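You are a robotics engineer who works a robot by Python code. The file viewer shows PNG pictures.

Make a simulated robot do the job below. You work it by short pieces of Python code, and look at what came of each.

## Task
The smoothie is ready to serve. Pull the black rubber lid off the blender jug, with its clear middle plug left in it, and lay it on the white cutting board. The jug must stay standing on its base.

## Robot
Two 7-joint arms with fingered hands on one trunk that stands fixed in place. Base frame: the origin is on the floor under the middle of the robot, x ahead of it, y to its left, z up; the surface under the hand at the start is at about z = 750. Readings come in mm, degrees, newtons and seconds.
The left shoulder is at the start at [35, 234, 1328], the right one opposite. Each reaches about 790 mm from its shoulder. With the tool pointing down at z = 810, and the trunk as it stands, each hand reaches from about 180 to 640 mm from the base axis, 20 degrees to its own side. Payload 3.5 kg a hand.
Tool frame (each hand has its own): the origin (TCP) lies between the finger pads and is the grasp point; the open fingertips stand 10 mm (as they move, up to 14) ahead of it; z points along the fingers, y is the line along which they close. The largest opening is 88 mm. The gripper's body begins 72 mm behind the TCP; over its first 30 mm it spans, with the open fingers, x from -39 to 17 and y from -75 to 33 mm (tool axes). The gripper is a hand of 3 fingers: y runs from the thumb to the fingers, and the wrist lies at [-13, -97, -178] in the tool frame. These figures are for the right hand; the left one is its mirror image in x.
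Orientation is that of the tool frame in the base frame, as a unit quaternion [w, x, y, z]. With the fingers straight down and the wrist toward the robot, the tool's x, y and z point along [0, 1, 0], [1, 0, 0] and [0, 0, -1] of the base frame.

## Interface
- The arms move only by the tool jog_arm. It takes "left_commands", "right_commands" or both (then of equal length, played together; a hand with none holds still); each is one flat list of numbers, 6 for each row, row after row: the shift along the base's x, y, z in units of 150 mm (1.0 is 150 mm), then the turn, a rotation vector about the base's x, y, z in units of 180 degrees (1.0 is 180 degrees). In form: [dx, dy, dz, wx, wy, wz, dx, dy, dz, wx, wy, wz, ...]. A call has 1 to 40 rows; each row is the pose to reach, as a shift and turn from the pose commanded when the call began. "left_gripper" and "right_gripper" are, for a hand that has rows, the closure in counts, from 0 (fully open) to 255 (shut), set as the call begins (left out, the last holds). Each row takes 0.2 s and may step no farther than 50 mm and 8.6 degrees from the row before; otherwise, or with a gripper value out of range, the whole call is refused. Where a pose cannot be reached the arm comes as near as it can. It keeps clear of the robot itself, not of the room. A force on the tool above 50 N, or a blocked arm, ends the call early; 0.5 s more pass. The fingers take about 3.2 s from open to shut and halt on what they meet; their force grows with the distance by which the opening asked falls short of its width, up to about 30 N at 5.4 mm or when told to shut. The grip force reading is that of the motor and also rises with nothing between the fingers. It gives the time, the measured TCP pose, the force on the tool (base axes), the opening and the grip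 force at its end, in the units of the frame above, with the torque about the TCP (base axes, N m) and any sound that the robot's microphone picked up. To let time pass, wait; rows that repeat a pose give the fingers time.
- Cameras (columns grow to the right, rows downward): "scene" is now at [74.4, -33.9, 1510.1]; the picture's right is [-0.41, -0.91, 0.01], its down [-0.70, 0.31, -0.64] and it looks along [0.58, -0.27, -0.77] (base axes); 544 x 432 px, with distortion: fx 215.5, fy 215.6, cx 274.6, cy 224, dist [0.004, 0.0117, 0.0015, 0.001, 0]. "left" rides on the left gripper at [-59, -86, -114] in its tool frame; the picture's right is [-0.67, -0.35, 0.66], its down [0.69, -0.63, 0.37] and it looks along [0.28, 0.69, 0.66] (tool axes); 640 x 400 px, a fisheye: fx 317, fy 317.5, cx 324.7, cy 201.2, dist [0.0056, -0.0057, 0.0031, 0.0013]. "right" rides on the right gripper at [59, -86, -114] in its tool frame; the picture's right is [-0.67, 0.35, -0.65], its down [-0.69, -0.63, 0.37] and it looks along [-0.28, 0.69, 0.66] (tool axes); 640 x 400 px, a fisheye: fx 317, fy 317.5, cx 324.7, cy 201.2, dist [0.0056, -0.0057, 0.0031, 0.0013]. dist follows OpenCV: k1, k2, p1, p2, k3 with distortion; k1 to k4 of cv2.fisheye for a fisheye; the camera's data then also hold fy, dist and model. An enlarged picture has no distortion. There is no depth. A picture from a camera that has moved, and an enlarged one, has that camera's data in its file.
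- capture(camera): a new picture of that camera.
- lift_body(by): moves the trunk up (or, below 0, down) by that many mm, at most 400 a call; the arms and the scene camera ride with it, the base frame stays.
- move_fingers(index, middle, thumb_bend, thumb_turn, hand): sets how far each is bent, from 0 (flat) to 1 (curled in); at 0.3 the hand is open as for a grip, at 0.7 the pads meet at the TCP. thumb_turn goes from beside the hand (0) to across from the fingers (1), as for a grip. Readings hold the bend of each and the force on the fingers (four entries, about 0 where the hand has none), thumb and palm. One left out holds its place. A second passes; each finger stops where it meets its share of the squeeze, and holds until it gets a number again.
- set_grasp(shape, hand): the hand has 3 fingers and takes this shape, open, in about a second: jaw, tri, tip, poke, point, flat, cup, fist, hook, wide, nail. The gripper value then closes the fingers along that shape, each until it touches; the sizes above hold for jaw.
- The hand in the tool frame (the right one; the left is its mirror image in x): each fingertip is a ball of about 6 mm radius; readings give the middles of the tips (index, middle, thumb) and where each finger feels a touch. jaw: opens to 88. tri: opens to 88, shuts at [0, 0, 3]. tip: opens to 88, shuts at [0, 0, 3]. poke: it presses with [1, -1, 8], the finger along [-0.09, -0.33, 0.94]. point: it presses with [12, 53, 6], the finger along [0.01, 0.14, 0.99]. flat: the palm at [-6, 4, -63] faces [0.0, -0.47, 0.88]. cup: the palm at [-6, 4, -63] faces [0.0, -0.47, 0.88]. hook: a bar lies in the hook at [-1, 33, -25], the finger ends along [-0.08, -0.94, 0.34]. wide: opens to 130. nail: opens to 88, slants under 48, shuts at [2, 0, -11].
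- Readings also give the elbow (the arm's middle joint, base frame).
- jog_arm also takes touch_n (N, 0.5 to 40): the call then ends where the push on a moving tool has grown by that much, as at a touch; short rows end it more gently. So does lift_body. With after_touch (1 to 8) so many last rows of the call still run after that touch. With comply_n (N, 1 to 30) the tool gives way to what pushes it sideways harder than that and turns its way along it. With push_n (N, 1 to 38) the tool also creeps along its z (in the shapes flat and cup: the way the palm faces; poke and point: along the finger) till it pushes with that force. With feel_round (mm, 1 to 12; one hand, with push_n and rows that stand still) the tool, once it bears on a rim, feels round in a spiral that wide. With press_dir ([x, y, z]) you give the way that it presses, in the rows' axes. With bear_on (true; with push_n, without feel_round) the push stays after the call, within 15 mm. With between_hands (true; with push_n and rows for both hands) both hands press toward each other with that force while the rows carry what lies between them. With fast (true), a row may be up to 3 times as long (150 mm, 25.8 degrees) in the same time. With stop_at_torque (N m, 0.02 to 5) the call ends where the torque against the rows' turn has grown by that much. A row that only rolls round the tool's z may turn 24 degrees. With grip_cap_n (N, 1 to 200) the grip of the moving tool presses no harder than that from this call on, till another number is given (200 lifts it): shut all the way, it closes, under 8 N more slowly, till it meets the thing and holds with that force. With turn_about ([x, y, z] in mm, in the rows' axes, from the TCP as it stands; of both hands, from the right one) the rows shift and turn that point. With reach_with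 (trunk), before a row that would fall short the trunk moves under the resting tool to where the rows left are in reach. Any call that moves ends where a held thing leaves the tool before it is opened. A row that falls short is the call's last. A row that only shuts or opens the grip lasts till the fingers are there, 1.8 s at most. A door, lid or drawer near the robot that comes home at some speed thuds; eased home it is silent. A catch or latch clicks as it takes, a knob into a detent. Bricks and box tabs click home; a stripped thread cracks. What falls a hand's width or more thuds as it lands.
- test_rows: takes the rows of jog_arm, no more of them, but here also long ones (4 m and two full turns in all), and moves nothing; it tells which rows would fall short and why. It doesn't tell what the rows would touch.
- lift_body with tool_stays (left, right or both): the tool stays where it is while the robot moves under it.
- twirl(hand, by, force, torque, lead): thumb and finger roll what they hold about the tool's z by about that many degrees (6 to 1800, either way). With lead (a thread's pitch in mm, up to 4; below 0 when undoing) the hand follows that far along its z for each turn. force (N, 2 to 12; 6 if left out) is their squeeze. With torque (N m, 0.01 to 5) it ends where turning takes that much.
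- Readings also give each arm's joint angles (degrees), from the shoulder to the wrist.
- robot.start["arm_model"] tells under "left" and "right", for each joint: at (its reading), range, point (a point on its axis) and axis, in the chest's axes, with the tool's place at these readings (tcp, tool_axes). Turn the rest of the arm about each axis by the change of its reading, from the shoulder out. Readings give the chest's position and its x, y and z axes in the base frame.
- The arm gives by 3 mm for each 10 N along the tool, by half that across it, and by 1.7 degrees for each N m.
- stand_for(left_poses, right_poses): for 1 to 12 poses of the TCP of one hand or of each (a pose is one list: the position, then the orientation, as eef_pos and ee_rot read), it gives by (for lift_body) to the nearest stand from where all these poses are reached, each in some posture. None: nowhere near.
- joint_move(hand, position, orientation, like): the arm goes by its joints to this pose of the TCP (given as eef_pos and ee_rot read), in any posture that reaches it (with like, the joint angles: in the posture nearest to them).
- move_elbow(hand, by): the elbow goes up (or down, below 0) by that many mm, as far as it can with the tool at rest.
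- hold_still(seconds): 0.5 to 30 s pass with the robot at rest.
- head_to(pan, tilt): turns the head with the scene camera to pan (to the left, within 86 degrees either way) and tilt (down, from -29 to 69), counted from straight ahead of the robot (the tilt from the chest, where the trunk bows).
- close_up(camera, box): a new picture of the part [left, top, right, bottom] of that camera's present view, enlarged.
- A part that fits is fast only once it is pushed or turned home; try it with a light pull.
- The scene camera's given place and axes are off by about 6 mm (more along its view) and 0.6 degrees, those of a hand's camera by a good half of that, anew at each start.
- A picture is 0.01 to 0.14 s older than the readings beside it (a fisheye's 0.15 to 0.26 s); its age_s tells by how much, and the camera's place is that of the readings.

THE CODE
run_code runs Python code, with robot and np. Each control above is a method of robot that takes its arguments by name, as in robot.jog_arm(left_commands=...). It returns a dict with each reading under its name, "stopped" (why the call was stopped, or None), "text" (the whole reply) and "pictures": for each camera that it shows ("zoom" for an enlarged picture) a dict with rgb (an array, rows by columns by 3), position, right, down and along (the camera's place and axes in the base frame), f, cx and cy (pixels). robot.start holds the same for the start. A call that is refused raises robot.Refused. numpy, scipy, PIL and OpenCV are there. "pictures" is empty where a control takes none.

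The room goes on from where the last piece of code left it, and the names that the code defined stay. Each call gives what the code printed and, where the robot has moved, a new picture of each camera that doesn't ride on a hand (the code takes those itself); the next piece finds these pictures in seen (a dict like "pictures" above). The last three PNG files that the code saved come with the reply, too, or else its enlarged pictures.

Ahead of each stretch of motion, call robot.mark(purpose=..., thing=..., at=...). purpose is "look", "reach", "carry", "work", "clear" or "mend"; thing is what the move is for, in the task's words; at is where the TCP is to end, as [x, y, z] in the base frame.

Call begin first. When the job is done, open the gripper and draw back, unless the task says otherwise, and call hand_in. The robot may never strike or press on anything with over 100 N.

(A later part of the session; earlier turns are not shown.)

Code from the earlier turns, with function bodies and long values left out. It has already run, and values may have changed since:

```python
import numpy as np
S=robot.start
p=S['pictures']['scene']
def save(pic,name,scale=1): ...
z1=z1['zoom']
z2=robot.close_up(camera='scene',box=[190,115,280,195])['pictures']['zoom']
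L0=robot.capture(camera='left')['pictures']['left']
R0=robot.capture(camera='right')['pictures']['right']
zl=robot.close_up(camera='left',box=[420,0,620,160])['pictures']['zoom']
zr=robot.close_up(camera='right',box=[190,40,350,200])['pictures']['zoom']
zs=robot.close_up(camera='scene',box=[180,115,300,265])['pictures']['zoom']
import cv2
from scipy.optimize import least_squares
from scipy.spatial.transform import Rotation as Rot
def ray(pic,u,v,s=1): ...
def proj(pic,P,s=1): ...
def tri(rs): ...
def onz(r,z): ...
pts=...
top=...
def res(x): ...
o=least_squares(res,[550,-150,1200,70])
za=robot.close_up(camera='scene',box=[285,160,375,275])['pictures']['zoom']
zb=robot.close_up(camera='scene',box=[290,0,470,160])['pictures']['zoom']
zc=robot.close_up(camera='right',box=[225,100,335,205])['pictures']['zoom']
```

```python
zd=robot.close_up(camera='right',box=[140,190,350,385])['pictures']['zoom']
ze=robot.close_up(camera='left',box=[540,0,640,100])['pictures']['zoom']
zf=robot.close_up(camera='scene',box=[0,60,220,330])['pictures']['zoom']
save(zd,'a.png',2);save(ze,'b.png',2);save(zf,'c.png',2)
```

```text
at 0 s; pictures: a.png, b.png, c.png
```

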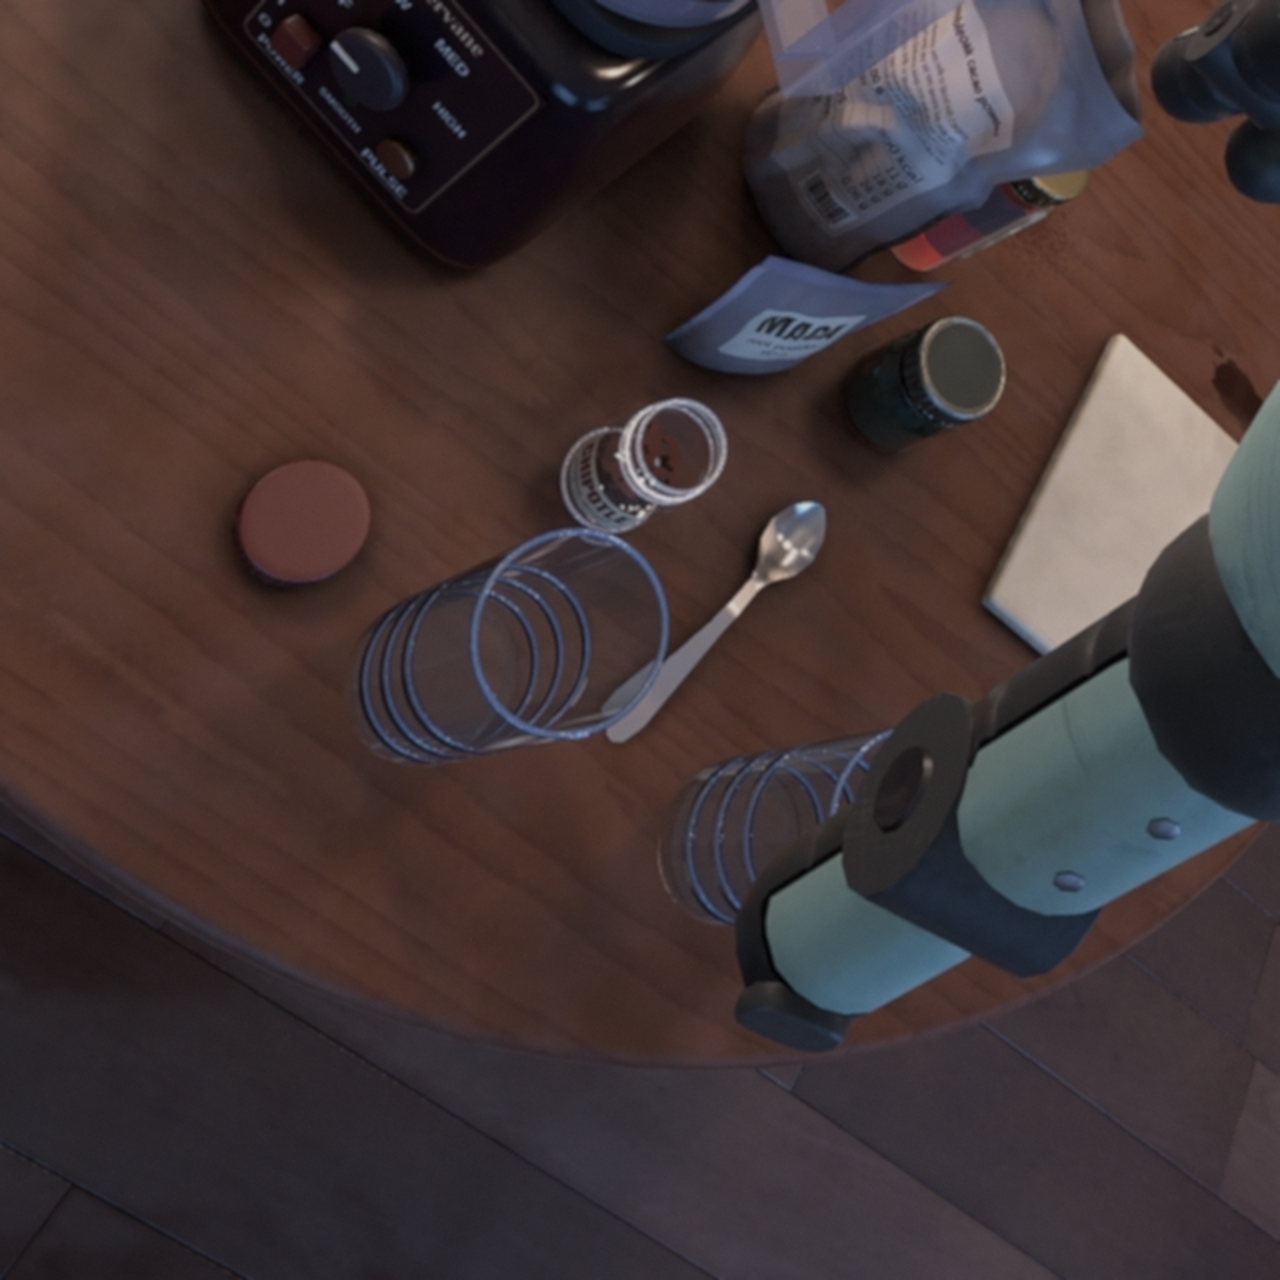

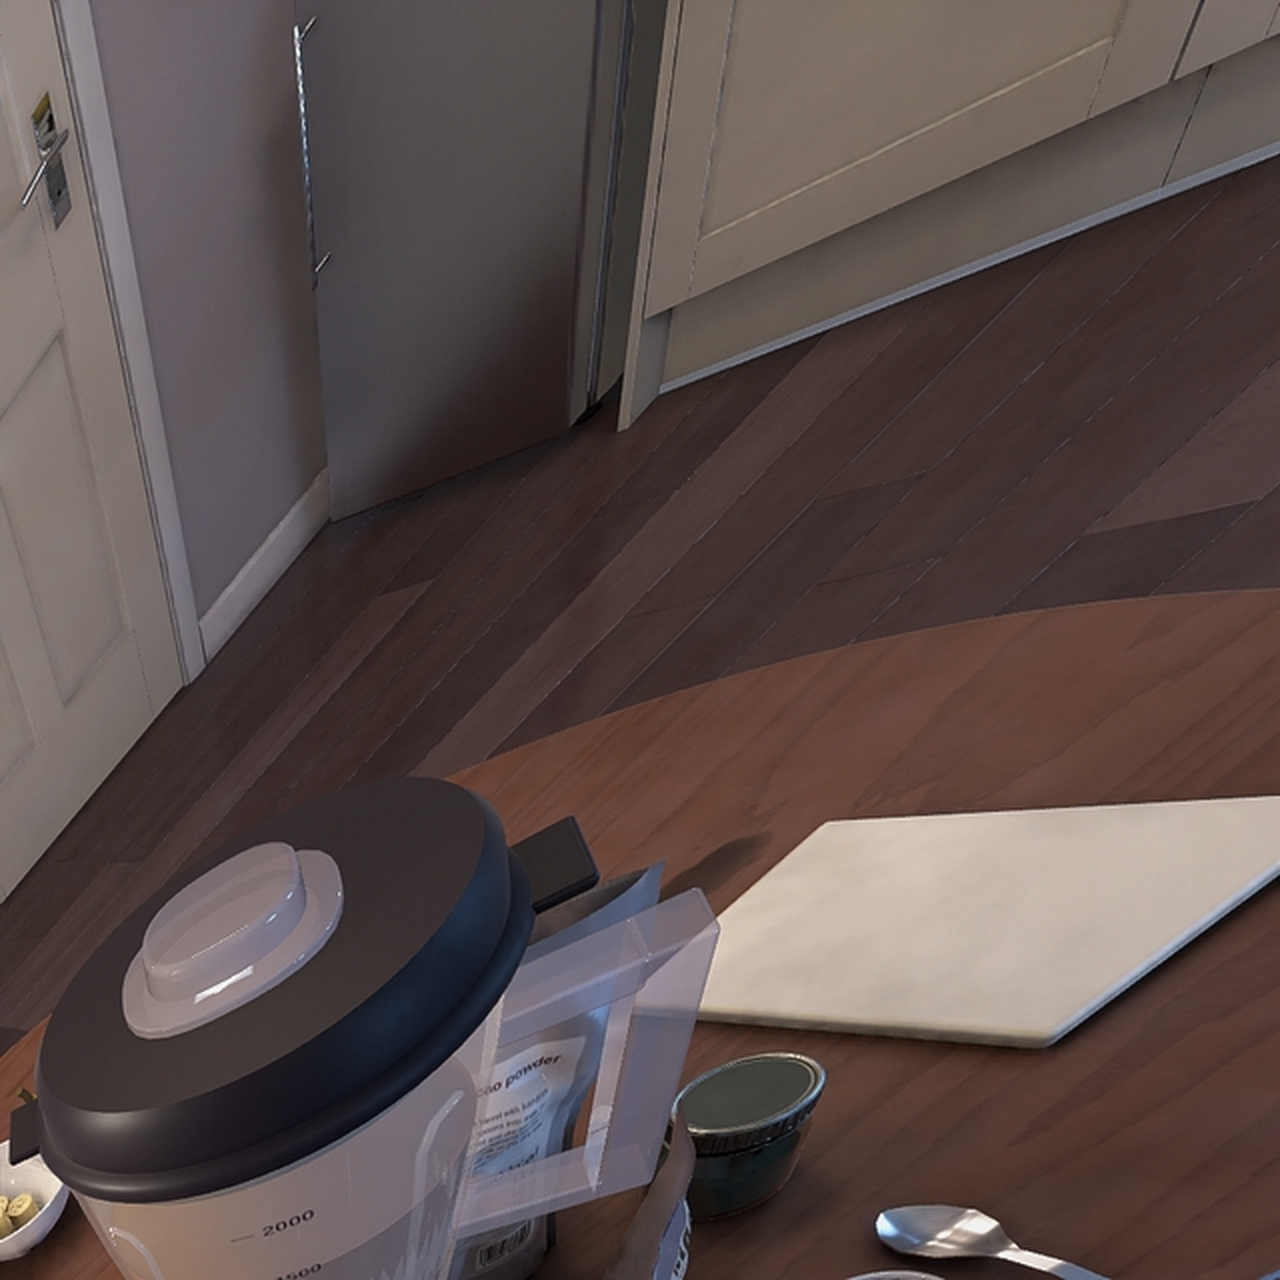

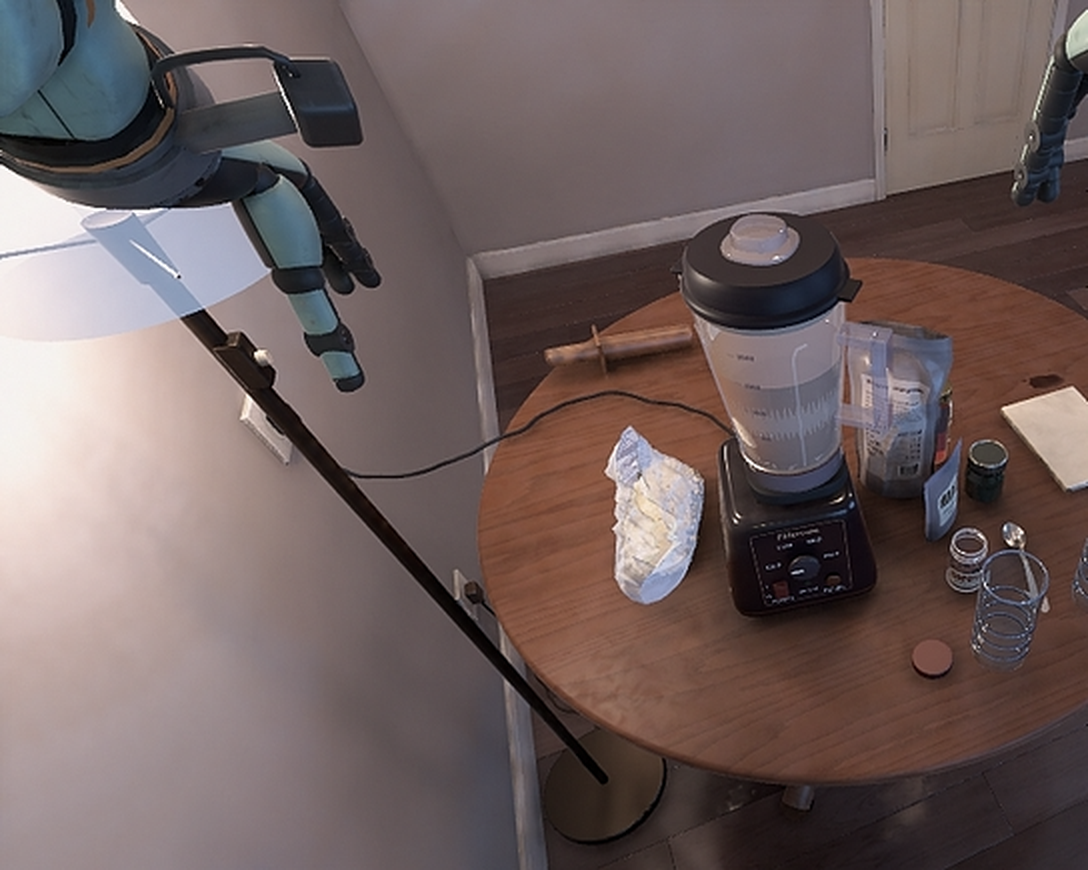

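```python
camof={}
def tag(pic,c): pic['cam']=c; return pic
for q in (z1,z2,zs,za,zb,zf,p): tag(q,'s')
for q in (L0,zl,ze): tag(q,'l')
for q in (R0,zr,zc,zd): tag(q,'r')
obs={
'tabR far':[(zl,797,288),(zr,985,887),(zs,679,189),(zc,1008,570),(ze,573,817)],
'tabR near':[(zl,830,360),(zr,876,877),(zs,659,220),(zc,836,555),(ze,598,872)],
'h top far':[(zl,957,378),(zr,890,1095),(zs,733,277),(zc,855,898),(ze,699,888)],
'h top near':[(zl,983,425),(zr,817,1095),(zs,722,296),(zc,738,902),(ze,719,924)],
'h bot near':[(zl,893,750),(zc,340,1196),(ze,650,1183),(zd,783,97)],
'h top near in':[(zc,710,806),(zl,893,465),(ze,649,957)],
'bNL':[(za,517,391),(zd,986,597),(ze,1053,1037)],
'bFL':[(za,363,204),(zd,1120,335)],
'bFR':[(za,531,152),(ze,828,822),(zl,1118,294)],
'jar':[(za,332,307),(zd,962,366),(ze,749,1093),(zl,1020,635)],
'cap':[(za,202,783),(zd,305,521)],
'glass1':[(za,397,598),(zd,570,634)],
'cacaoR':[(za,248,36),(zd,1142,131),(ze,665,860),(zl,914,340)],
'maca':[(za,270,271),(zd,947,285)],
'MED':[(zl,628,1127),(zr,92,1225),(zs,592,654),(zd,452,58)],
'2000':[(zl,440,799),(zr,462,598),(zs,468,327),(zc,169,104)],
'cab':[(ze,622,430),(zb,473,694)],
'tabL near':[(zl,88,720),(zs,335,169)],
'idx':[(zb,182,652),(zd,1192,80)],
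'mid':[(zb,225,647),(zd,1266,160)],
}
known={'idx':np.array([329.2+49.2,-236.8+5.5,1347.9-3.1]),'mid':np.array([329.2+49.5,-236.8-9.3,1347.9-3])}
knownz={'cab':(0,3),'cap':(762,6),'bNL':(760,6)}
cal={c:np.zeros(6) for c in 'slr'}
def corr(pic,cal_=None):
    c=(cal_ or cal)[pic['cam']]
    A=np.stack([pic['right'],pic['down'],pic['along']],1)
    A2=A@Rot.from_rotvec(np.radians(c[3:])).as_matrix()
    q=dict(pic);q['position']=np.array(pic['position'])+A@c[:3];q['right'],q['down'],q['along']=A2.T
    return q
def bundle(obs,verbose=True):
    global cal
    names=list(obs)
    P0=[tri([ray(q,u,v,2) for q,u,v in obs[n]])[0] for n in names]
    sig={'s':[4,4,7,.45,.45,.45],'l':[2.3,2.3,3.5,.25,.25,.25],'r':[2.3,2.3,3.5,.25,.25,.25]}
    def f(x):
        c={k:x[6*i:6*i+6] for i,k in enumerate('slr')}
        r=[c[k]/sig[k] for k in 'slr']
        cache={}
        for i,n in enumerate(names):
            P=x[18+3*i:21+3*i]
            for q,u,v in obs[n]:
                if id(q) not in cache: cache[id(q)]=corr(q,c)
                o,d=ray(cache[id(q)],u,v,2); D=np.linalg.norm(P-o)
                r.append(np.cross(P-o,d)/np.hypot(0.0012*D,0.5))
            if n in known: r.append((P-known[n])/1.5)
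            if n in knownz: r.append([(P[2]-knownz[n][0])/knownz[n][1]])
        return np.concatenate(r)
    o=least_squares(f,np.concatenate([np.zeros(18),np.ravel(P0)]),loss='soft_l1',x_scale='jac')
    cal={k:o.x[6*i:6*i+6] for i,k in enumerate('slr')}
    out={n:o.x[18+3*i:21+3*i] for i,n in enumerate(names)}
    if verbose:
        for k in cal: print(k,cal[k].round(2))
        for n in names: print(n,tri([ray(corr(q),u,v,2) for q,u,v in obs[n]]))
    return out
PT=bundle(obs)
def res(x):
    r=[]
    for k,pic in zip('lrs',(zl,zr,zs)):
        for uv in top[k]:
            P=onz(ray(corr(pic),*uv,2),x[2]); r.append(np.hypot(P[0]-x[0],P[1]-x[1])-x[3])
    return np.array(r)
o=least_squares(res,[650,-150,1200,70]);print(o.x,o.fun.round(1))
zb_=PT['bNL'][2]
for uv in [(517,391),(363,204),(531,152),(698,327)]: print(onz(ray(corr(za),*uv,2),zb_).round(0))
print('glass2',onz(ray(corr(za),657,466,2),PT['glass1'][2]), onz(ray(corr(za),590,640,2),750))
print('lamp base',onz(ray(corr(zf),603,780,2),25))
print('tab inner',onz(ray(corr(zc),812,463,2),PT['tabR near'][2]),onz(ray(corr(zc),988,487,2),PT['tabR near'][2]))
for uv in [(480,540),(560,700),(700,765),(850,783),(1000,760)]: print('table edge',onz(ray(corr(zf),*uv,2),750).round(0))
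```

```text
s [-4.31 -1.38  5.65  0.06 -0.3  -0.12]
l [-2.37  0.32 -0.96  0.11  0.09  0.03]
r [ 0.21 -0.79  3.5   0.11 -0.02 -0.1 ]
tabR far (array([ 631. , -238.5, 1159.6]), [0.3, 0.7, 0.6, 0.5, 0.4])
tabR near (array([ 607. , -218.7, 1159.5]), [0.4, 0.5, 0.5, 0.4, 0.3])
h top far (array([ 608., -259., 1116.]), [0.2, 0.2, 0.5, 0.5, 0.0])
h top near (array([ 591.8, -245.8, 1116.4]), [0.2, 0.8, 1.0, 0.8, 0.6])
h bot near (array([ 592.2, -245.8, 1001.1]), [0.4, 0.6, 0.3, 0.0])
h top near in (array([ 600.8, -234.3, 1116.1]), [0.2, 0.1, 0.1])
bNL (array([ 619.5, -539.3,  762.4]), [0.7, 0.7, 0.3])
bFL (array([ 826.4, -547.6,  749.8]), [0.4, 0.4])
bFR (array([ 817.9, -678.8,  760.8]), [0.3, 0.2, 0.4])
jar (array([ 672.9, -430.5,  830.1]), [0.4, 0.4, 0.2, 0.1])
cap (array([ 448.7, -240.7,  762.6]), [0.3, 0.3])
glass1 (array([ 429. , -323. ,  904.2]), [0.0, 0.0])
cacaoR (array([ 695.5, -372.3, 1021.4]), [0.4, 0.3, 0.2, 0.5])
maca (array([ 667.1, -382. ,  881.6]), [0.4, 0.4])
MED (array([ 590.5, -150.3,  869.2]), [0.4, 0.1, 0.4, 0.1])
2000 (array([ 617.7, -117.3, 1118.9]), [0.3, 0.1, 0.5, 0.3])
cab (array([ 2366.2, -2497.6,   -12.4]), [0.6, 0.6])
tabL near (array([ 722.9,  -81.7, 1158.2]), [0.3, 0.3])
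idx (array([ 377.5, -231.6, 1345.4]), [0.3, 0.3])
mid (array([ 378. , -246.5, 1344.2]), [0.2, 0.2])
[ 677.0571621  -160.07403908 1186.88067757   66.18082606] [-0.5 -1.  -2.2 -2.1 -1.2 -1.3 -1.  -0.1  0.2 -0.1  0.1 -0.5 -0.8 -0.7
 -0.6 -0.   0.1  0.  -0.2  0.4 -0.3  1.2  2.4  3.3  1.  -0.4  0.2  0.
  1.5  1.8  1.8  1.2  0.8 -0.2 -1.5 -1.8  0.8 -0. ]
[ 620. -541.  762.]
[ 815. -539.  762.]
[ 817. -678.  762.]
[ 622. -679.  762.]
glass2 [ 447.17266231 -478.53395509  904.19199767] [ 449.53288108 -482.11875785  750.        ]
lamp base [827.45928206 321.61569326  25.        ]
tab inner [ 616.42171683 -208.81061474 1159.4467536 ] [ 641.48220112 -229.31300929 1159.4467536 ]
table edge [873. 253. 750.]
table edge [578. 180. 750.]
table edge [436.  49. 750.]
table edge [351. -95. 750.]
table edge [ 308. -257.  750.]
at 0 s; pictures: none, as the robot has not moved
```

```python
def quat(M):
    q=Rot.from_matrix(M).as_quat();return [float(q[3]),float(q[0]),float(q[1]),float(q[2])]
def mat(q): return Rot.from_quat([q[1],q[2],q[3],q[0]]).as_matrix()
def frame(z,y):
    z=np.array(z,float);z/=np.linalg.norm(z);y=np.array(y,float);y=y-z*(y@z);y/=np.linalg.norm(y)
    return np.stack([np.cross(y,z),y,z],1)
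def dirv(h,pitch):
    h,pitch=np.radians([h,pitch]);return np.array([np.cos(h)*np.cos(pitch),np.sin(h)*np.cos(pitch),-np.sin(pitch)])
def Rr(h,pitch): return frame(dirv(h,pitch),[0,0,-1])
def Rl(h,pitch,s=1): return frame(dirv(h,pitch),s*dirv(h+90,0))
def pose(P,M): return [float(a) for a in P]+quat(M)
def sf(**k):
    try:
        r=robot.stand_for(**k); return r['text']
    except robot.Refused as e: return 'REF '+str(e)
print('tab',sf(right_poses=[pose([622,-225,1157],Rr(50.6,0))]))
for h in (-39,-60):
  for pt in (0,20):
    print('handle',h,pt,sf(left_poses=[pose([605,-247,1050],Rl(h,pt))]))
B=np.array([718,-609,785.])
for h in (0,-20,-40,-60):
  for pt in (10,25):
    print('place',h,pt,sf(right_poses=[pose(B-85*dirv(h,0),Rr(h,pt))]))
print('plug top-down',sf(right_poses=[pose([676,-160,1197],frame([0,0,-1],[1,0,0]))]))
print('plug place',sf(right_poses=[pose([718,-609,820],frame([0,0,-1],dirv(-30,0)))]))
```

```text
tab by: -200.0
handle -39 0 by: None
handle -39 20 by: None
handle -60 0 by: -300.0
handle -60 20 by: -300.0
place 0 10 by: -300.0
place 0 25 by: -300.0
place -20 10 by: -300.0
place -20 25 by: -300.0
place -40 10 by: -300.0
place -40 25 by: -300.0
place -60 10 by: -300.0
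place -60 25 by: -300.0
plug top-down by: None
plug place by: None
at 0 s; pictures: scene
```

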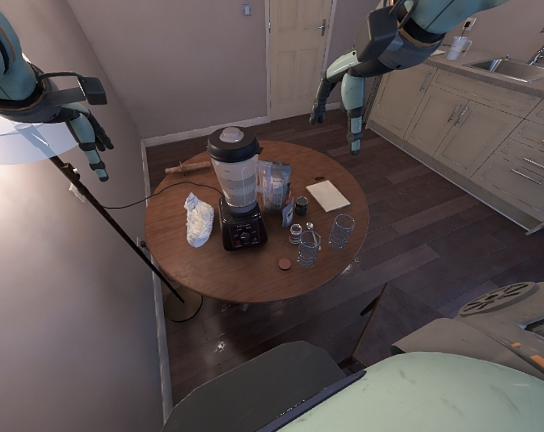

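```python
AM=S['arm_model']
def rotm(a,t):
    K=np.array([[0,-a[2],a[1]],[a[2],0,-a[0]],[-a[1],a[0],0]]);return np.eye(3)+np.sin(t)*K+(1-np.cos(t))*K@K
MM={h:dict(at=np.array(AM[h]['at']),pt=np.array(AM[h]['point']),ax=np.array([np.array(a)/np.linalg.norm(a) for a in AM[h]['axis']]),tcp=np.array(AM[h]['tcp']),T=np.array(AM[h]['tool_axes']).T,rg=np.array(AM[h]['range'])) for h in AM}
def chest(r): return np.array(r['chest position'],float),np.array(r['chest axes'],float).T
C0=chest(S)
def fk(h,q,C):
    m=MM[h];Rm=C[1].copy();t=C[0].copy();pts=[]
    for i in range(7):
        pts.append(Rm@m['pt'][i]+t)
        Ri=rotm(m['ax'][i],np.radians(q[i]-m['at'][i]))
        t=t+Rm@(m['pt'][i]-Ri@m['pt'][i]);Rm=Rm@Ri
    return Rm@m['tcp']+t,Rm@m['T'],np.array(pts)
for h in ('left','right'):
    P,M,pt=fk(h,MM[h]['at'],C0);print(P.round(1),np.round(quat(M),3),pt.round(0).tolist())
def ik(h,P,M,C,q0,w=0.02,mid=0.0):
    rg=MM[h]['rg']
    def f(q):
        p_,m_,_=fk(h,q,C)
        return np.concatenate([p_-P,200*Rot.from_matrix(m_@M.T).as_rotvec(),w*(q-q0),mid*((q-rg.mean(1))/(rg[:,1]-rg[:,0])*2)**3])
    o=least_squares(f,np.clip(q0,rg[:,0]+.1,rg[:,1]-.1),bounds=(rg[:,0],rg[:,1]),max_nfev=60)
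    return o.x,np.linalg.norm(o.fun[:6])
def sols(h,P,M,C,n=14,seed=0):
    rng=np.random.default_rng(seed);rg=MM[h]['rg'];out=[]
    for i in range(n):
        q0=MM[h]['at'] if i==0 else rng.uniform(rg[:,0],rg[:,1])
        q,e=ik(h,np.array(P,float),M,C,q0,w=0.0,mid=1.0)
        if not any(np.abs(q-a).max()<15 for a,_ in out): out.append((q,e))
    out.sort(key=lambda a:a[1])
    for q,e in [a for a in out if a[1]<3] or out[:1]:
        pt=fk(h,q,C)[2];print('   ',q.round(0),round(e,1),'elb',pt[3].round(0),'wr',pt[5].round(0))
    return out
def Cz(d): return (C0[0]+[0,0,d],C0[1])
for d in (0,-300):
    print('tab',d);sols('right',[622,-225,1157],Rr(50.6,0),Cz(d))
print('handle');sols('left',[605,-247,1050],Rl(-60,0),Cz(-300))
print('handle');sols('left',[605,-247,1050],Rl(-39,0),Cz(-300))
for h in (0,-30,-60):
    print('place',h);sols('right',B-85*dirv(h,0),Rr(h,25),Cz(-300))
```

```text
[ 494.5  104.2 1293.7] [0.    0.707 0.708 0.   ] [[15.0, 173.0, 1309.0], [36.0, 234.0, 1329.0], [109.0, 283.0, 1346.0], [295.0, 374.0, 1395.0], [346.0, 298.0, 1425.0], [397.0, 117.0, 1471.0], [431.0, 117.0, 1428.0]]
[ 328.2 -236.3 1350.6] [0.    0.707 0.707 0.001] [[15.0, -173.0, 1309.0], [19.0, -241.0, 1309.0], [13.0, -305.0, 1372.0], [21.0, -445.0, 1532.0], [98.0, -389.0, 1547.0], [231.0, -249.0, 1528.0], [264.0, -249.0, 1484.0]]
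tab 0
    [ 62.  65. -64.  81. -74.  43. -51.] 0.0 elb [ 235. -461. 1290.] wr [ 499. -354. 1254.]
    [ 66.  66. -69.  81. 132. -40. 148.] 0.0 elb [ 237. -461. 1302.] wr [ 499. -354. 1254.]
    [ 49.  56. -38.  80. -98.  58. -50.] 0.0 elb [ 229. -450. 1229.] wr [ 499. -354. 1254.]
    [  43.   46.  -20.   80. -117.   73.  -54.] 0.0 elb [ 230. -423. 1182.] wr [ 499. -354. 1254.]
tab -300
    [ 99.  67. -67.  64. -78.  79. -51.] 0.0 elb [ 247. -423. 1134.] wr [ 499. -354. 1254.]
    [  80.   37.    6.   63.  110. -128. -160.] 0.0 elb [ 318. -344. 1031.] wr [ 499. -354. 1254.]
    [102.  68. -71.  64. 150. -77. 172.] 0.0 elb [ 244. -423. 1141.] wr [ 499. -354. 1254.]
    [ 92.  64. -51.  64. -92.  86. -51.] 0.0 elb [ 260. -421. 1109.] wr [ 499. -354. 1254.]
    [  85.   57.  -32.   63. -110.   97.  -52.] 0.1 elb [ 278. -409. 1079.] wr [ 499. -354. 1254.]
    [ 104.    7.   75.   64.   54. -164. -172.] 0.8 elb [ 327. -188. 1095.] wr [ 500. -354. 1254.]
handle
    [ 77. -14. -29.  55. -10. -51. 157.] 0.0 elb [284.  85. 941.] wr [ 432. -141. 1037.]
    [ 125.   -2. -123.   56. -164.   47.   30.] 0.0 elb [ 269.   72. 1139.] wr [ 432. -141. 1037.]
    [ 111.    4.  -97.   56.   29.  -55. -145.] 0.1 elb [ 304.  109. 1096.] wr [ 432. -141. 1037.]
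    [ 84.  -5. -48.  55. 153.  55. -36.] 0.1 elb [306. 109. 975.] wr [ 432. -141. 1037.]
handle
    [ 122.  -15. -120.   34. -147.   67.    0.] 0.0 elb [ 245.   22. 1090.] wr [ 406. -210. 1037.]
    [ 94. -19. -46.  34. 136.  75. -31.] 0.0 elb [ 265.   38. 1005.] wr [ 406. -210. 1037.]
    [ 112.  -13.  -93.   35.   46.  -75. -149.] 0.0 elb [ 265.   38. 1066.] wr [ 406. -210. 1037.]
    [ 104.  -14.  -73.   35.   26.  -78. -157.] 0.0 elb [ 271.   43. 1039.] wr [ 406. -210. 1037.]
place 0
    [ 68.  54. -67.  11. 128. -67. 162.] 10.1 elb [ 275. -417.  982.] wr [ 503. -587.  946.]
place -30
    [  74.   57.  -87.   34. -101.   60.    9.] 0.0 elb [ 275. -419. 1004.] wr [ 547. -495.  948.]
    [ 74.  24.  86.  34. 103.  75. -35.] 0.0 elb [ 318. -322.  959.] wr [ 547. -495.  948.]
    [  69.   56.  -72.   34. -115.   65.    8.] 0.0 elb [ 272. -421.  990.] wr [ 547. -495.  948.]
    [  60.   33.   28.   33.   23.  -86. -152.] 0.1 elb [ 291. -367.  926.] wr [ 547. -495.  948.]
place -60
    [  78.   27.   97.   11.  -76.  -67. -121.] 26.8 elb [ 320. -329.  983.] wr [ 591. -418.  945.]
at 0 s; pictures: none, as the robot has not moved
```

```python
zg=tag(robot.close_up(camera='scene',box=[150,230,470,432])['pictures']['zoom'],'s');save(zg,'a.png',2)
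for uv in [(545,860),(520,650),(484,280)]: print('wall',onz(ray(corr(zf),*uv,2),0).round(0))
def rows_to(P0,M0,poses):
    out=[]
    for P,M in poses:
        out+=list((np.array(P)-P0)/150)+list(Rot.from_matrix(M@M0.T).as_rotvec()/np.pi)
    return [float(a) for a in out]
Pr0,Mr0=np.array(S['right_eef_pos']),mat(S['right_ee_rot'])
qa=MM['right']['at'];qb,_=ik('right',np.array([622,-225,1157.]),Rr(50.6,0),C0,np.array([62,65,-64,81,-74,43,-51.]))
ps=[fk('right',qa+(qb-qa)*t,C0)[:2] for t in np.linspace(0,1,31)[1:]]
print([a[0].round(0).tolist() for a in ps[::4]])
print(robot.test_rows(right_commands=rows_to(Pr0,Mr0,ps))['text'])
for z in (850,1150):
  for x in (700,750,800,850,900):
    print(z,x,sf(right_poses=[pose([x,-240,z],Rr(0,0))]))
```

```text
wall [722. 459.  -0.]
wall [1249.  464.   -0.]
wall [3079.  453.    0.]
[[337.0, -243.0, 1357.0], [375.0, -274.0, 1375.0], [415.0, -306.0, 1377.0], [459.0, -329.0, 1359.0], [504.0, -336.0, 1324.0], [548.0, -322.0, 1277.0], [587.0, -287.0, 1223.0], [616.0, -238.0, 1170.0]]
right hand would fall short: row 26, 27, 28, 29, 30 (row 26: joint 1, 2 at its end (1 is at the shoulder); short by 21.0 mm and 4.0 degrees; another posture of the arm reaches the last pose; with reach_with the robot looks for a place from which the rows are in reach)
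right fingertips at the last pose, as now bent (base frame): [[626.0, -226.0, 1110.0], [616.0, -216.0, 1109.0], [621.0, -223.0, 1209.0]]
850 700 by: -200.0
850 750 by: -300.0
850 800 by: -300.0
850 850 by: -300.0
850 900 by: None
1150 700 by: -200.0
1150 750 by: -200.0
1150 800 by: None
1150 850 by: None
1150 900 by: None
at 0 s; pictures: scene, a.png
```

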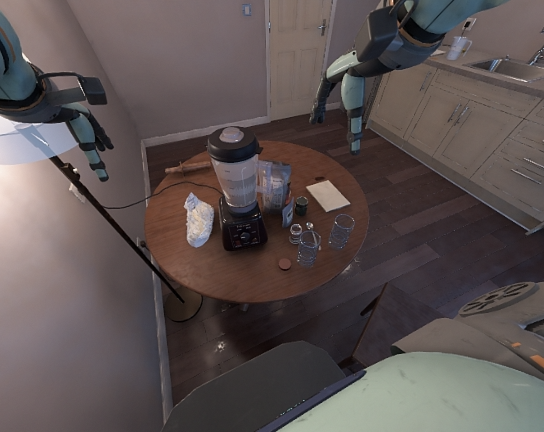

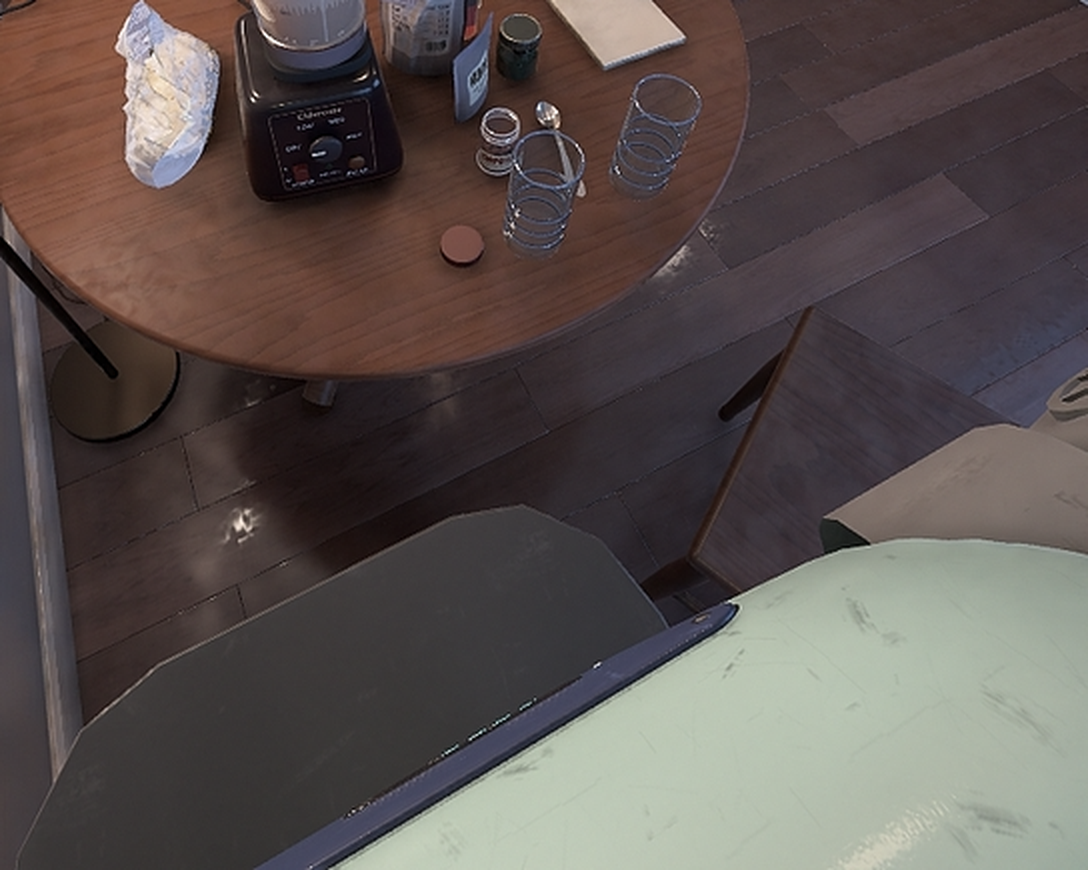

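```python
def by(P,M,h='right'):
    r=robot.stand_for(**{h+'_poses':[pose(P,M)]});return r['by']
for z in (750,850,950,1050,1150,1250):
    print(z,[(x,by([x,-254,z],Rr(0,0))) for x in range(600,921,20)])
```

```text
750 [(600, -200.0), (620, -200.0), (640, -200.0), (660, -300.0), (680, -300.0), (700, -300.0), (720, -300.0), (740, -300.0), (760, -300.0), (780, -300.0), (800, -300.0), (820, -300.0), (840, -300.0), (860, None), (880, None), (900, None), (920, None)]
850 [(600, -100.0), (620, -200.0), (640, -200.0), (660, -200.0), (680, -200.0), (700, -200.0), (720, -300.0), (740, -300.0), (760, -300.0), (780, -300.0), (800, -300.0), (820, -300.0), (840, -300.0), (860, None), (880, None), (900, None), (920, None)]
950 [(600, -100.0), (620, -100.0), (640, -100.0), (660, -100.0), (680, -200.0), (700, -200.0), (720, -200.0), (740, -300.0), (760, -300.0), (780, -300.0), (800, -300.0), (820, -300.0), (840, -300.0), (860, None), (880, None), (900, None), (920, None)]
1050 [(600, 0.0), (620, 0.0), (640, 0.0), (660, -100.0), (680, -100.0), (700, -200.0), (720, -200.0), (740, -300.0), (760, -300.0), (780, -300.0), (800, -300.0), (820, -300.0), (840, None), (860, None), (880, None), (900, None), (920, None)]
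1150 [(600, 0.0), (620, 0.0), (640, 0.0), (660, 0.0), (680, -100.0), (700, -200.0), (720, -200.0), (740, -200.0), (760, -200.0), (780, -200.0), (800, None), (820, None), (840, None), (860, None), (880, None), (900, None), (920, None)]
1250 [(600, 0.0), (620, 0.0), (640, 0.0), (660, 0.0), (680, 0.0), (700, 0.0), (720, 0.0), (740, 0.0), (760, None), (780, None), (800, None), (820, None), (840, None), (860, None), (880, None), (900, None), (920, None)]
at 0 s; pictures: scene
```

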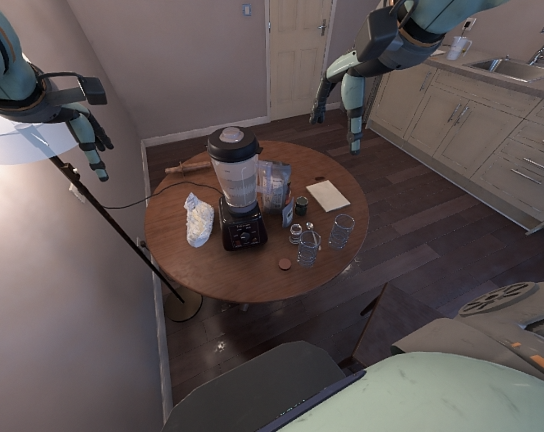

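```python
from scipy.spatial.transform import Slerp
from scipy.interpolate import PchipInterpolator
last=S
def cur(h): return np.array(last[h+'_eef_pos'],float),mat(last[h+'_ee_rot'])
def path(way,n,ease=True):
    # way: list of (P,M), first is the start
    Ps=np.array([w[0] for w in way],float);Rs=Rot.from_matrix([w[1] for w in way])
    d=np.linalg.norm(np.diff(Ps,axis=0),axis=1)+np.degrees((Rs[1:]*Rs[:-1].inv()).magnitude())*3+1e-6
    s=np.concatenate([[0],np.cumsum(d)]);s/=s[-1]
    t=np.linspace(0,1,n+1)[1:]
    if ease: t=0.35*t+0.65*(3*t**2-2*t**3)
    t=np.clip(t,0,1)
    return list(zip(PchipInterpolator(s,Ps)(t),Slerp(s,Rs)(t).as_matrix()))
def rows(h,way,n,ease=True):
    P0,M0=cur(h);return rows_to(P0,M0,path([(P0,M0)]+way,n,ease))
def show(r,hs=('left','right')):
    global last
    last=r
    print('t',r['time'],'stopped',r['stopped'])
    for h in hs:
        print(h,{k[len(h)+1:]:(np.round(v,3).tolist() if not isinstance(v,(str,dict)) else v) for k,v in r.items() if k.startswith(h+'_')})
for hd in (-45,-50,-55): print(hd,by([605,-247,1040],Rl(hd,0),'left'))
JC=np.array([676,-160.]);U=-dirv(50.5,0)
Ppre=np.array([JC[0],JC[1],1165])+175*U
qb,e=ik('right',Ppre,Rr(50.5,0),C0,np.array([62,70,-64,81,-74,43,-51.]));print(Ppre,qb.round(0),e)
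for t in np.linspace(0,1,11):
    P,M,pt=fk('right',qa+(qb-qa)*t,C0)
    tips=P+np.array([[0,62,9],[0,-57,9],[59,-86,-114]])@M.T
    print(P.round(0),np.linalg.norm(tips[:,:2]-JC,axis=1).round(0),tips[:,2].round(0),pt[3].round(0))
rl=rows('left',[([550,-10,1340],Rl(-58,0))],16)
print(robot.test_rows(left_commands=rl)['text'])
```

```text
-45 -200.0
-50 None
-55 -300.0
[ 564.68631145 -295.03430209 1165.        ] [ 53.  79. -58.  91. -65.  44. -60.] 0.004987688328815509
[ 328. -236. 1351.] [296. 412. 434.] [1342. 1342. 1464.] [  21. -445. 1532.]
[ 350. -254. 1360.] [284. 390. 406.] [1350. 1353. 1487.] [  20. -468. 1509.]
[ 373. -274. 1365.] [277. 367. 383.] [1350. 1363. 1501.] [  23. -488. 1484.]
[ 397. -293. 1363.] [272. 343. 367.] [1341. 1370. 1504.] [  30. -504. 1459.]
[ 422. -311. 1353.] [267. 319. 357.] [1324. 1371. 1495.] [  41. -517. 1432.]
[ 448. -325. 1336.] [261. 294. 352.] [1298. 1365. 1473.] [  56. -526. 1407.]
[ 475. -333. 1312.] [251. 270. 348.] [1265. 1351. 1440.] [  74. -530. 1382.]
[ 501. -334. 1281.] [235. 246. 342.] [1228. 1328. 1398.] [  96. -531. 1359.]
[ 525. -328. 1245.] [215. 220. 331.] [1187. 1298. 1351.] [ 119. -527. 1339.]
[ 547. -314. 1206.] [191. 194. 316.] [1145. 1262. 1301.] [ 144. -519. 1321.]
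[ 565. -295. 1165.] [166. 166. 295.] [1103. 1222. 1251.] [ 170. -507. 1307.]
every row is in reach
left fingertips at the last pose, as now bent (base frame): [[591.0, 14.0, 1347.0], [592.0, 14.0, 1333.0], [507.0, -37.0, 1342.0]]
at 0 s; pictures: scene
```

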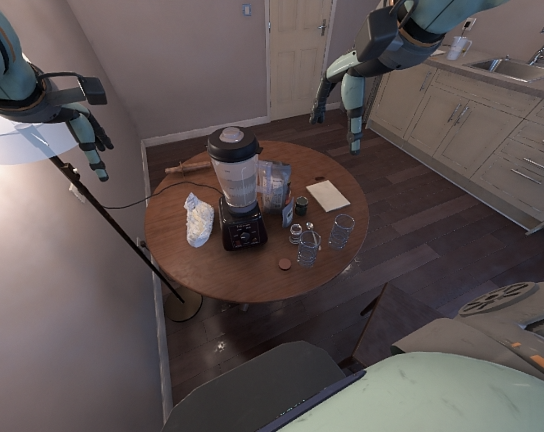

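```python
robot.mark(purpose='reach',thing='black rubber lid',at=[float(a) for a in Ppre])
r=robot.joint_move(hand='right',position=[float(a) for a in Ppre],orientation=quat(Rr(50.5,0)),like=[float(a) for a in qb]);show(r,['right'])
if not r['stopped']:
    robot.mark(purpose='reach',thing='blender jug',at=[550,-10,1340])
    r=robot.jog_arm(left_commands=rows('left',[([550,-10,1340],Rl(-58,0))],18),left_gripper=115);show(r,['left'])
print(r['chest position'],r['trunk travel left (down, up)'])
```

```text
t 3.0 stopped None
right {'eef_pos': [564.4, -294.2, 1166.4], 'ee_rot': [0.665, -0.665, 0.24, -0.24], 'wrist_force': [-0.4, -0.4, -0.2], 'ft_torque': [0.03, 0.0, 0.01], 'width': 87.6, 'grip_force': 0.1, 'shape': 'jaw', 'bend': [0.3, 0.3, 0.3, 0.97], 'finger forces': [0.0, 0.0, 0.1, 0.1, 0.0, 0.0], 'fingertips': [[5.5, 49.2, 3.1], [-9.3, 49.5, 3.0], [-0.4, -50.2, 0.4]], 'joint angles': [52.9, 79.7, -57.9, 91.6, -64.8, 43.1, -59.5], 'elbow': [165.5, -509.4, 1309.2]}
t 7.6 stopped None
left {'eef_pos': [550.5, -10.7, 1341.5], 'ee_rot': [0.618, 0.344, 0.619, -0.34], 'wrist_force': [-0.3, 0.4, -0.1], 'ft_torque': [0.0, 0.02, 0.02], 'width': 47.3, 'grip_force': 0.0, 'shape': 'jaw', 'bend': [0.48, 0.48, 0.49, 1.0], 'finger forces': [0.0, 0.0, 0.0, 0.0, 0.1, 0.0], 'fingertips': [[-4.7, 30.8, 3.7], [8.8, 30.2, 3.2], [-0.3, -30.4, 1.9]], 'joint angles': [51.0, 21.2, -29.8, 113.3, 19.8, -73.0, 151.4], 'elbow': [278.2, 297.0, 1148.7]}
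[-21.9, -1.5, 1308.3] [-382.0, 72.0]
at 8 s; pictures: scene
```

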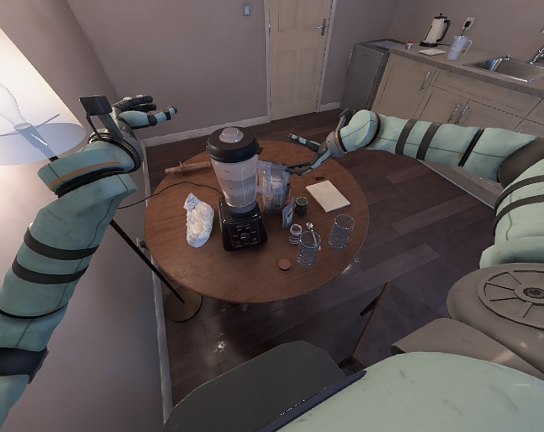

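```python
def cap(c): return tag(robot.capture(camera=c)['pictures'][c],c[0])
def zoom(c,P,half,pic=None):
    pic=pic or cap(c);u,v=proj(pic,P)[0];H,W=pic['rgb'].shape[:2]
    b=[max(0,u-half),max(0,v-half),min(W,u+half),min(H,v+half)]
    return tag(robot.close_up(camera=c,box=[int(a) for a in b])['pictures']['zoom'],c[0])
R1=cap('right');save(R1,'a.png',1.5)
r1z=zoom('right',[640,-205,1150],95,R1);save(r1z,'b.png',2)
L1=cap('left');save(L1,'c.png',1.5)
```

```text
at 8 s; pictures: a.png, b.png, c.png
```

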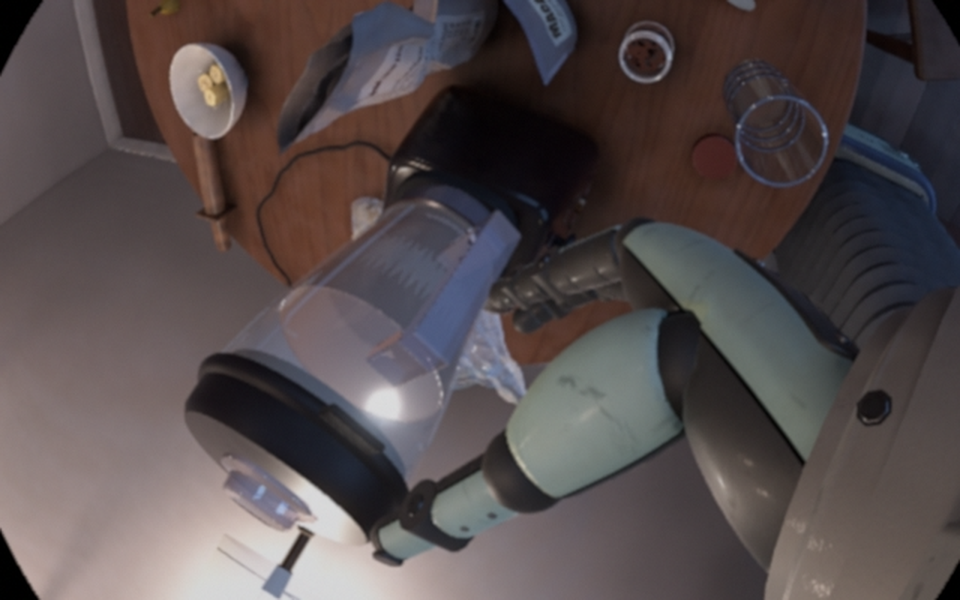

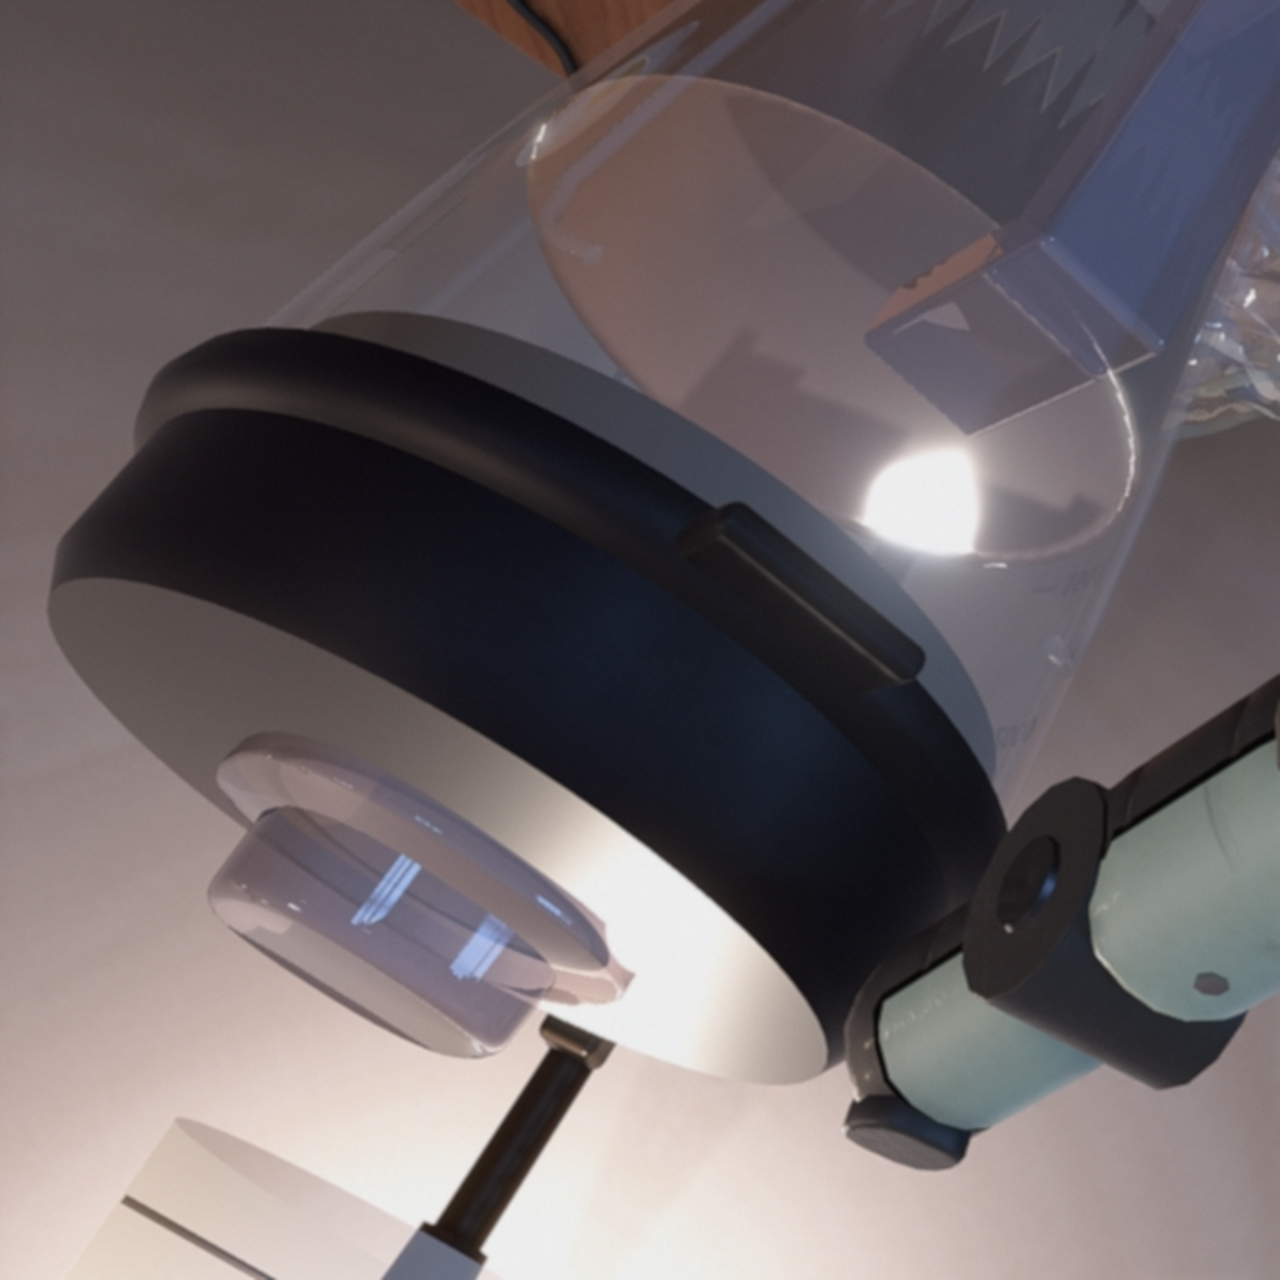

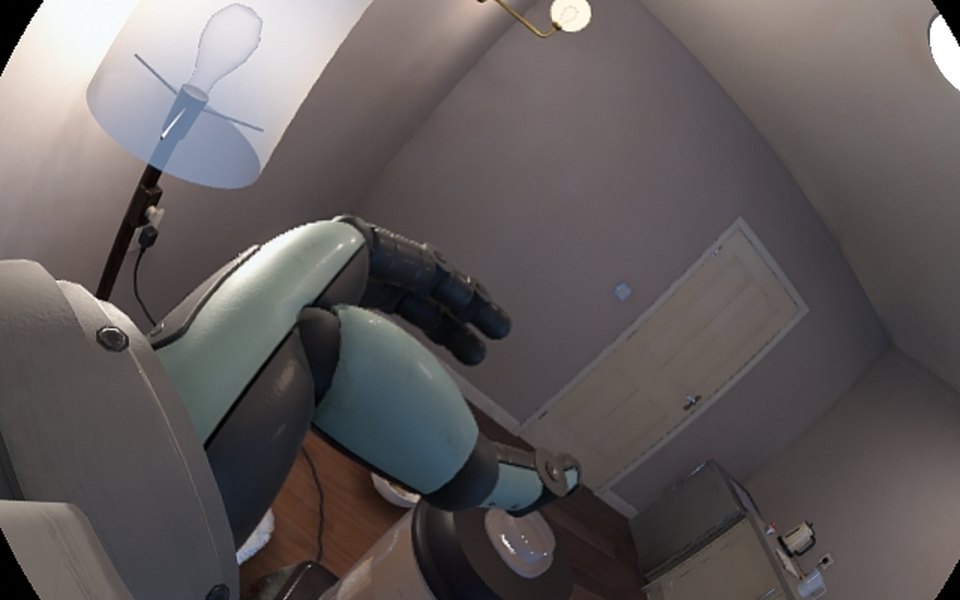

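```python
robot.mark(purpose='reach',thing='blender jug',at=[550,-10,1041])
r=robot.lift_body(by=-300,tool_stays='right');show(r)
print(r['chest position'],r['chest axes'],r['trunk travel left (down, up)'],r['head pan, tilt'])
```

```text
t 12.8 stopped None
left {'eef_pos': [548.8, -10.2, 1041.5], 'ee_rot': [0.617, 0.342, 0.621, -0.343], 'wrist_force': [-0.2, -0.7, 0.9], 'ft_torque': [0.01, -0.02, 0.02], 'width': 47.3, 'grip_force': 0.1, 'shape': 'jaw', 'bend': [0.48, 0.48, 0.49, 1.0], 'finger forces': [0.0, 0.1, 0.1, 0.0, 0.0, 0.0], 'fingertips': [[-4.7, 30.8, 3.7], [8.8, 30.2, 3.2], [-0.3, -30.4, 1.9]], 'joint angles': [66.5, 12.6, -21.2, 134.7, 27.2, -103.2, 149.7], 'elbow': [366.6, 234.2, 782.0]}
right {'eef_pos': [564.6, -296.0, 1166.1], 'ee_rot': [0.666, -0.665, 0.239, -0.239], 'wrist_force': [0.2, -0.1, -0.5], 'ft_torque': [0.0, -0.01, 0.01], 'width': 87.6, 'grip_force': 0.0, 'shape': 'jaw', 'bend': [0.3, 0.3, 0.3, 0.97], 'finger forces': [0.0, 0.0, 0.1, 0.1, 0.1, 0.0], 'fingertips': [[5.5, 49.2, 3.1], [-9.3, 49.5, 3.0], [-0.4, -50.2, 0.4]], 'joint angles': [102.8, 100.1, -39.1, 92.8, -78.8, 91.8, -44.7], 'elbow': [229.3, -506.4, 1083.7]}
[82.2, -0.6, 987.8] [[0.9329, 0.0005, -0.36], [0.0, 1.0, 0.0014], [0.36, -0.0014, 0.9329]] [-82.0, 372.0] [-24.1, 49.3]
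at 13 s; pictures: scene
```

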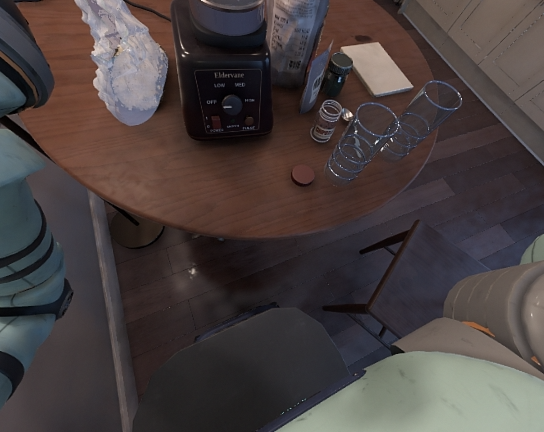

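```python
s1=cap('scene');s1b=zoom('scene',[600,-520,800],85,s1)
robot.mark(purpose='look',thing='black rubber lid',at=[float(a) for a in cur('right')[0]])
r=robot.head_to(pan=-33,tilt=-3);last=r
s2=cap('scene');print({k:v for k,v in s2.items() if k!='rgb'})
s2z=zoom('scene',[635,-210,1110],62,s2);save(s2z,'a.png',2);save(s1b,'b.png',2)
L2=cap('left');save(L2,'c.png',1.5)
```

```text
{'position': array([ 278.7,  -53.1, 1221.9]), 'right': array([-0.5079, -0.8391,  0.1947]), 'down': array([-0.3189, -0.0268, -0.9474]), 'along': array([ 0.8002, -0.5433, -0.254 ]), 'f': 215.5, 'cx': 274.6, 'cy': 224.0, 'fy': 215.6, 'dist': array([0.004 , 0.0117, 0.0015, 0.001 , 0.    ]), 'model': 'radial', 'age_s': 0.032, 'cam': 's'}
at 14 s; pictures: scene, a.png, b.png, c.png
```

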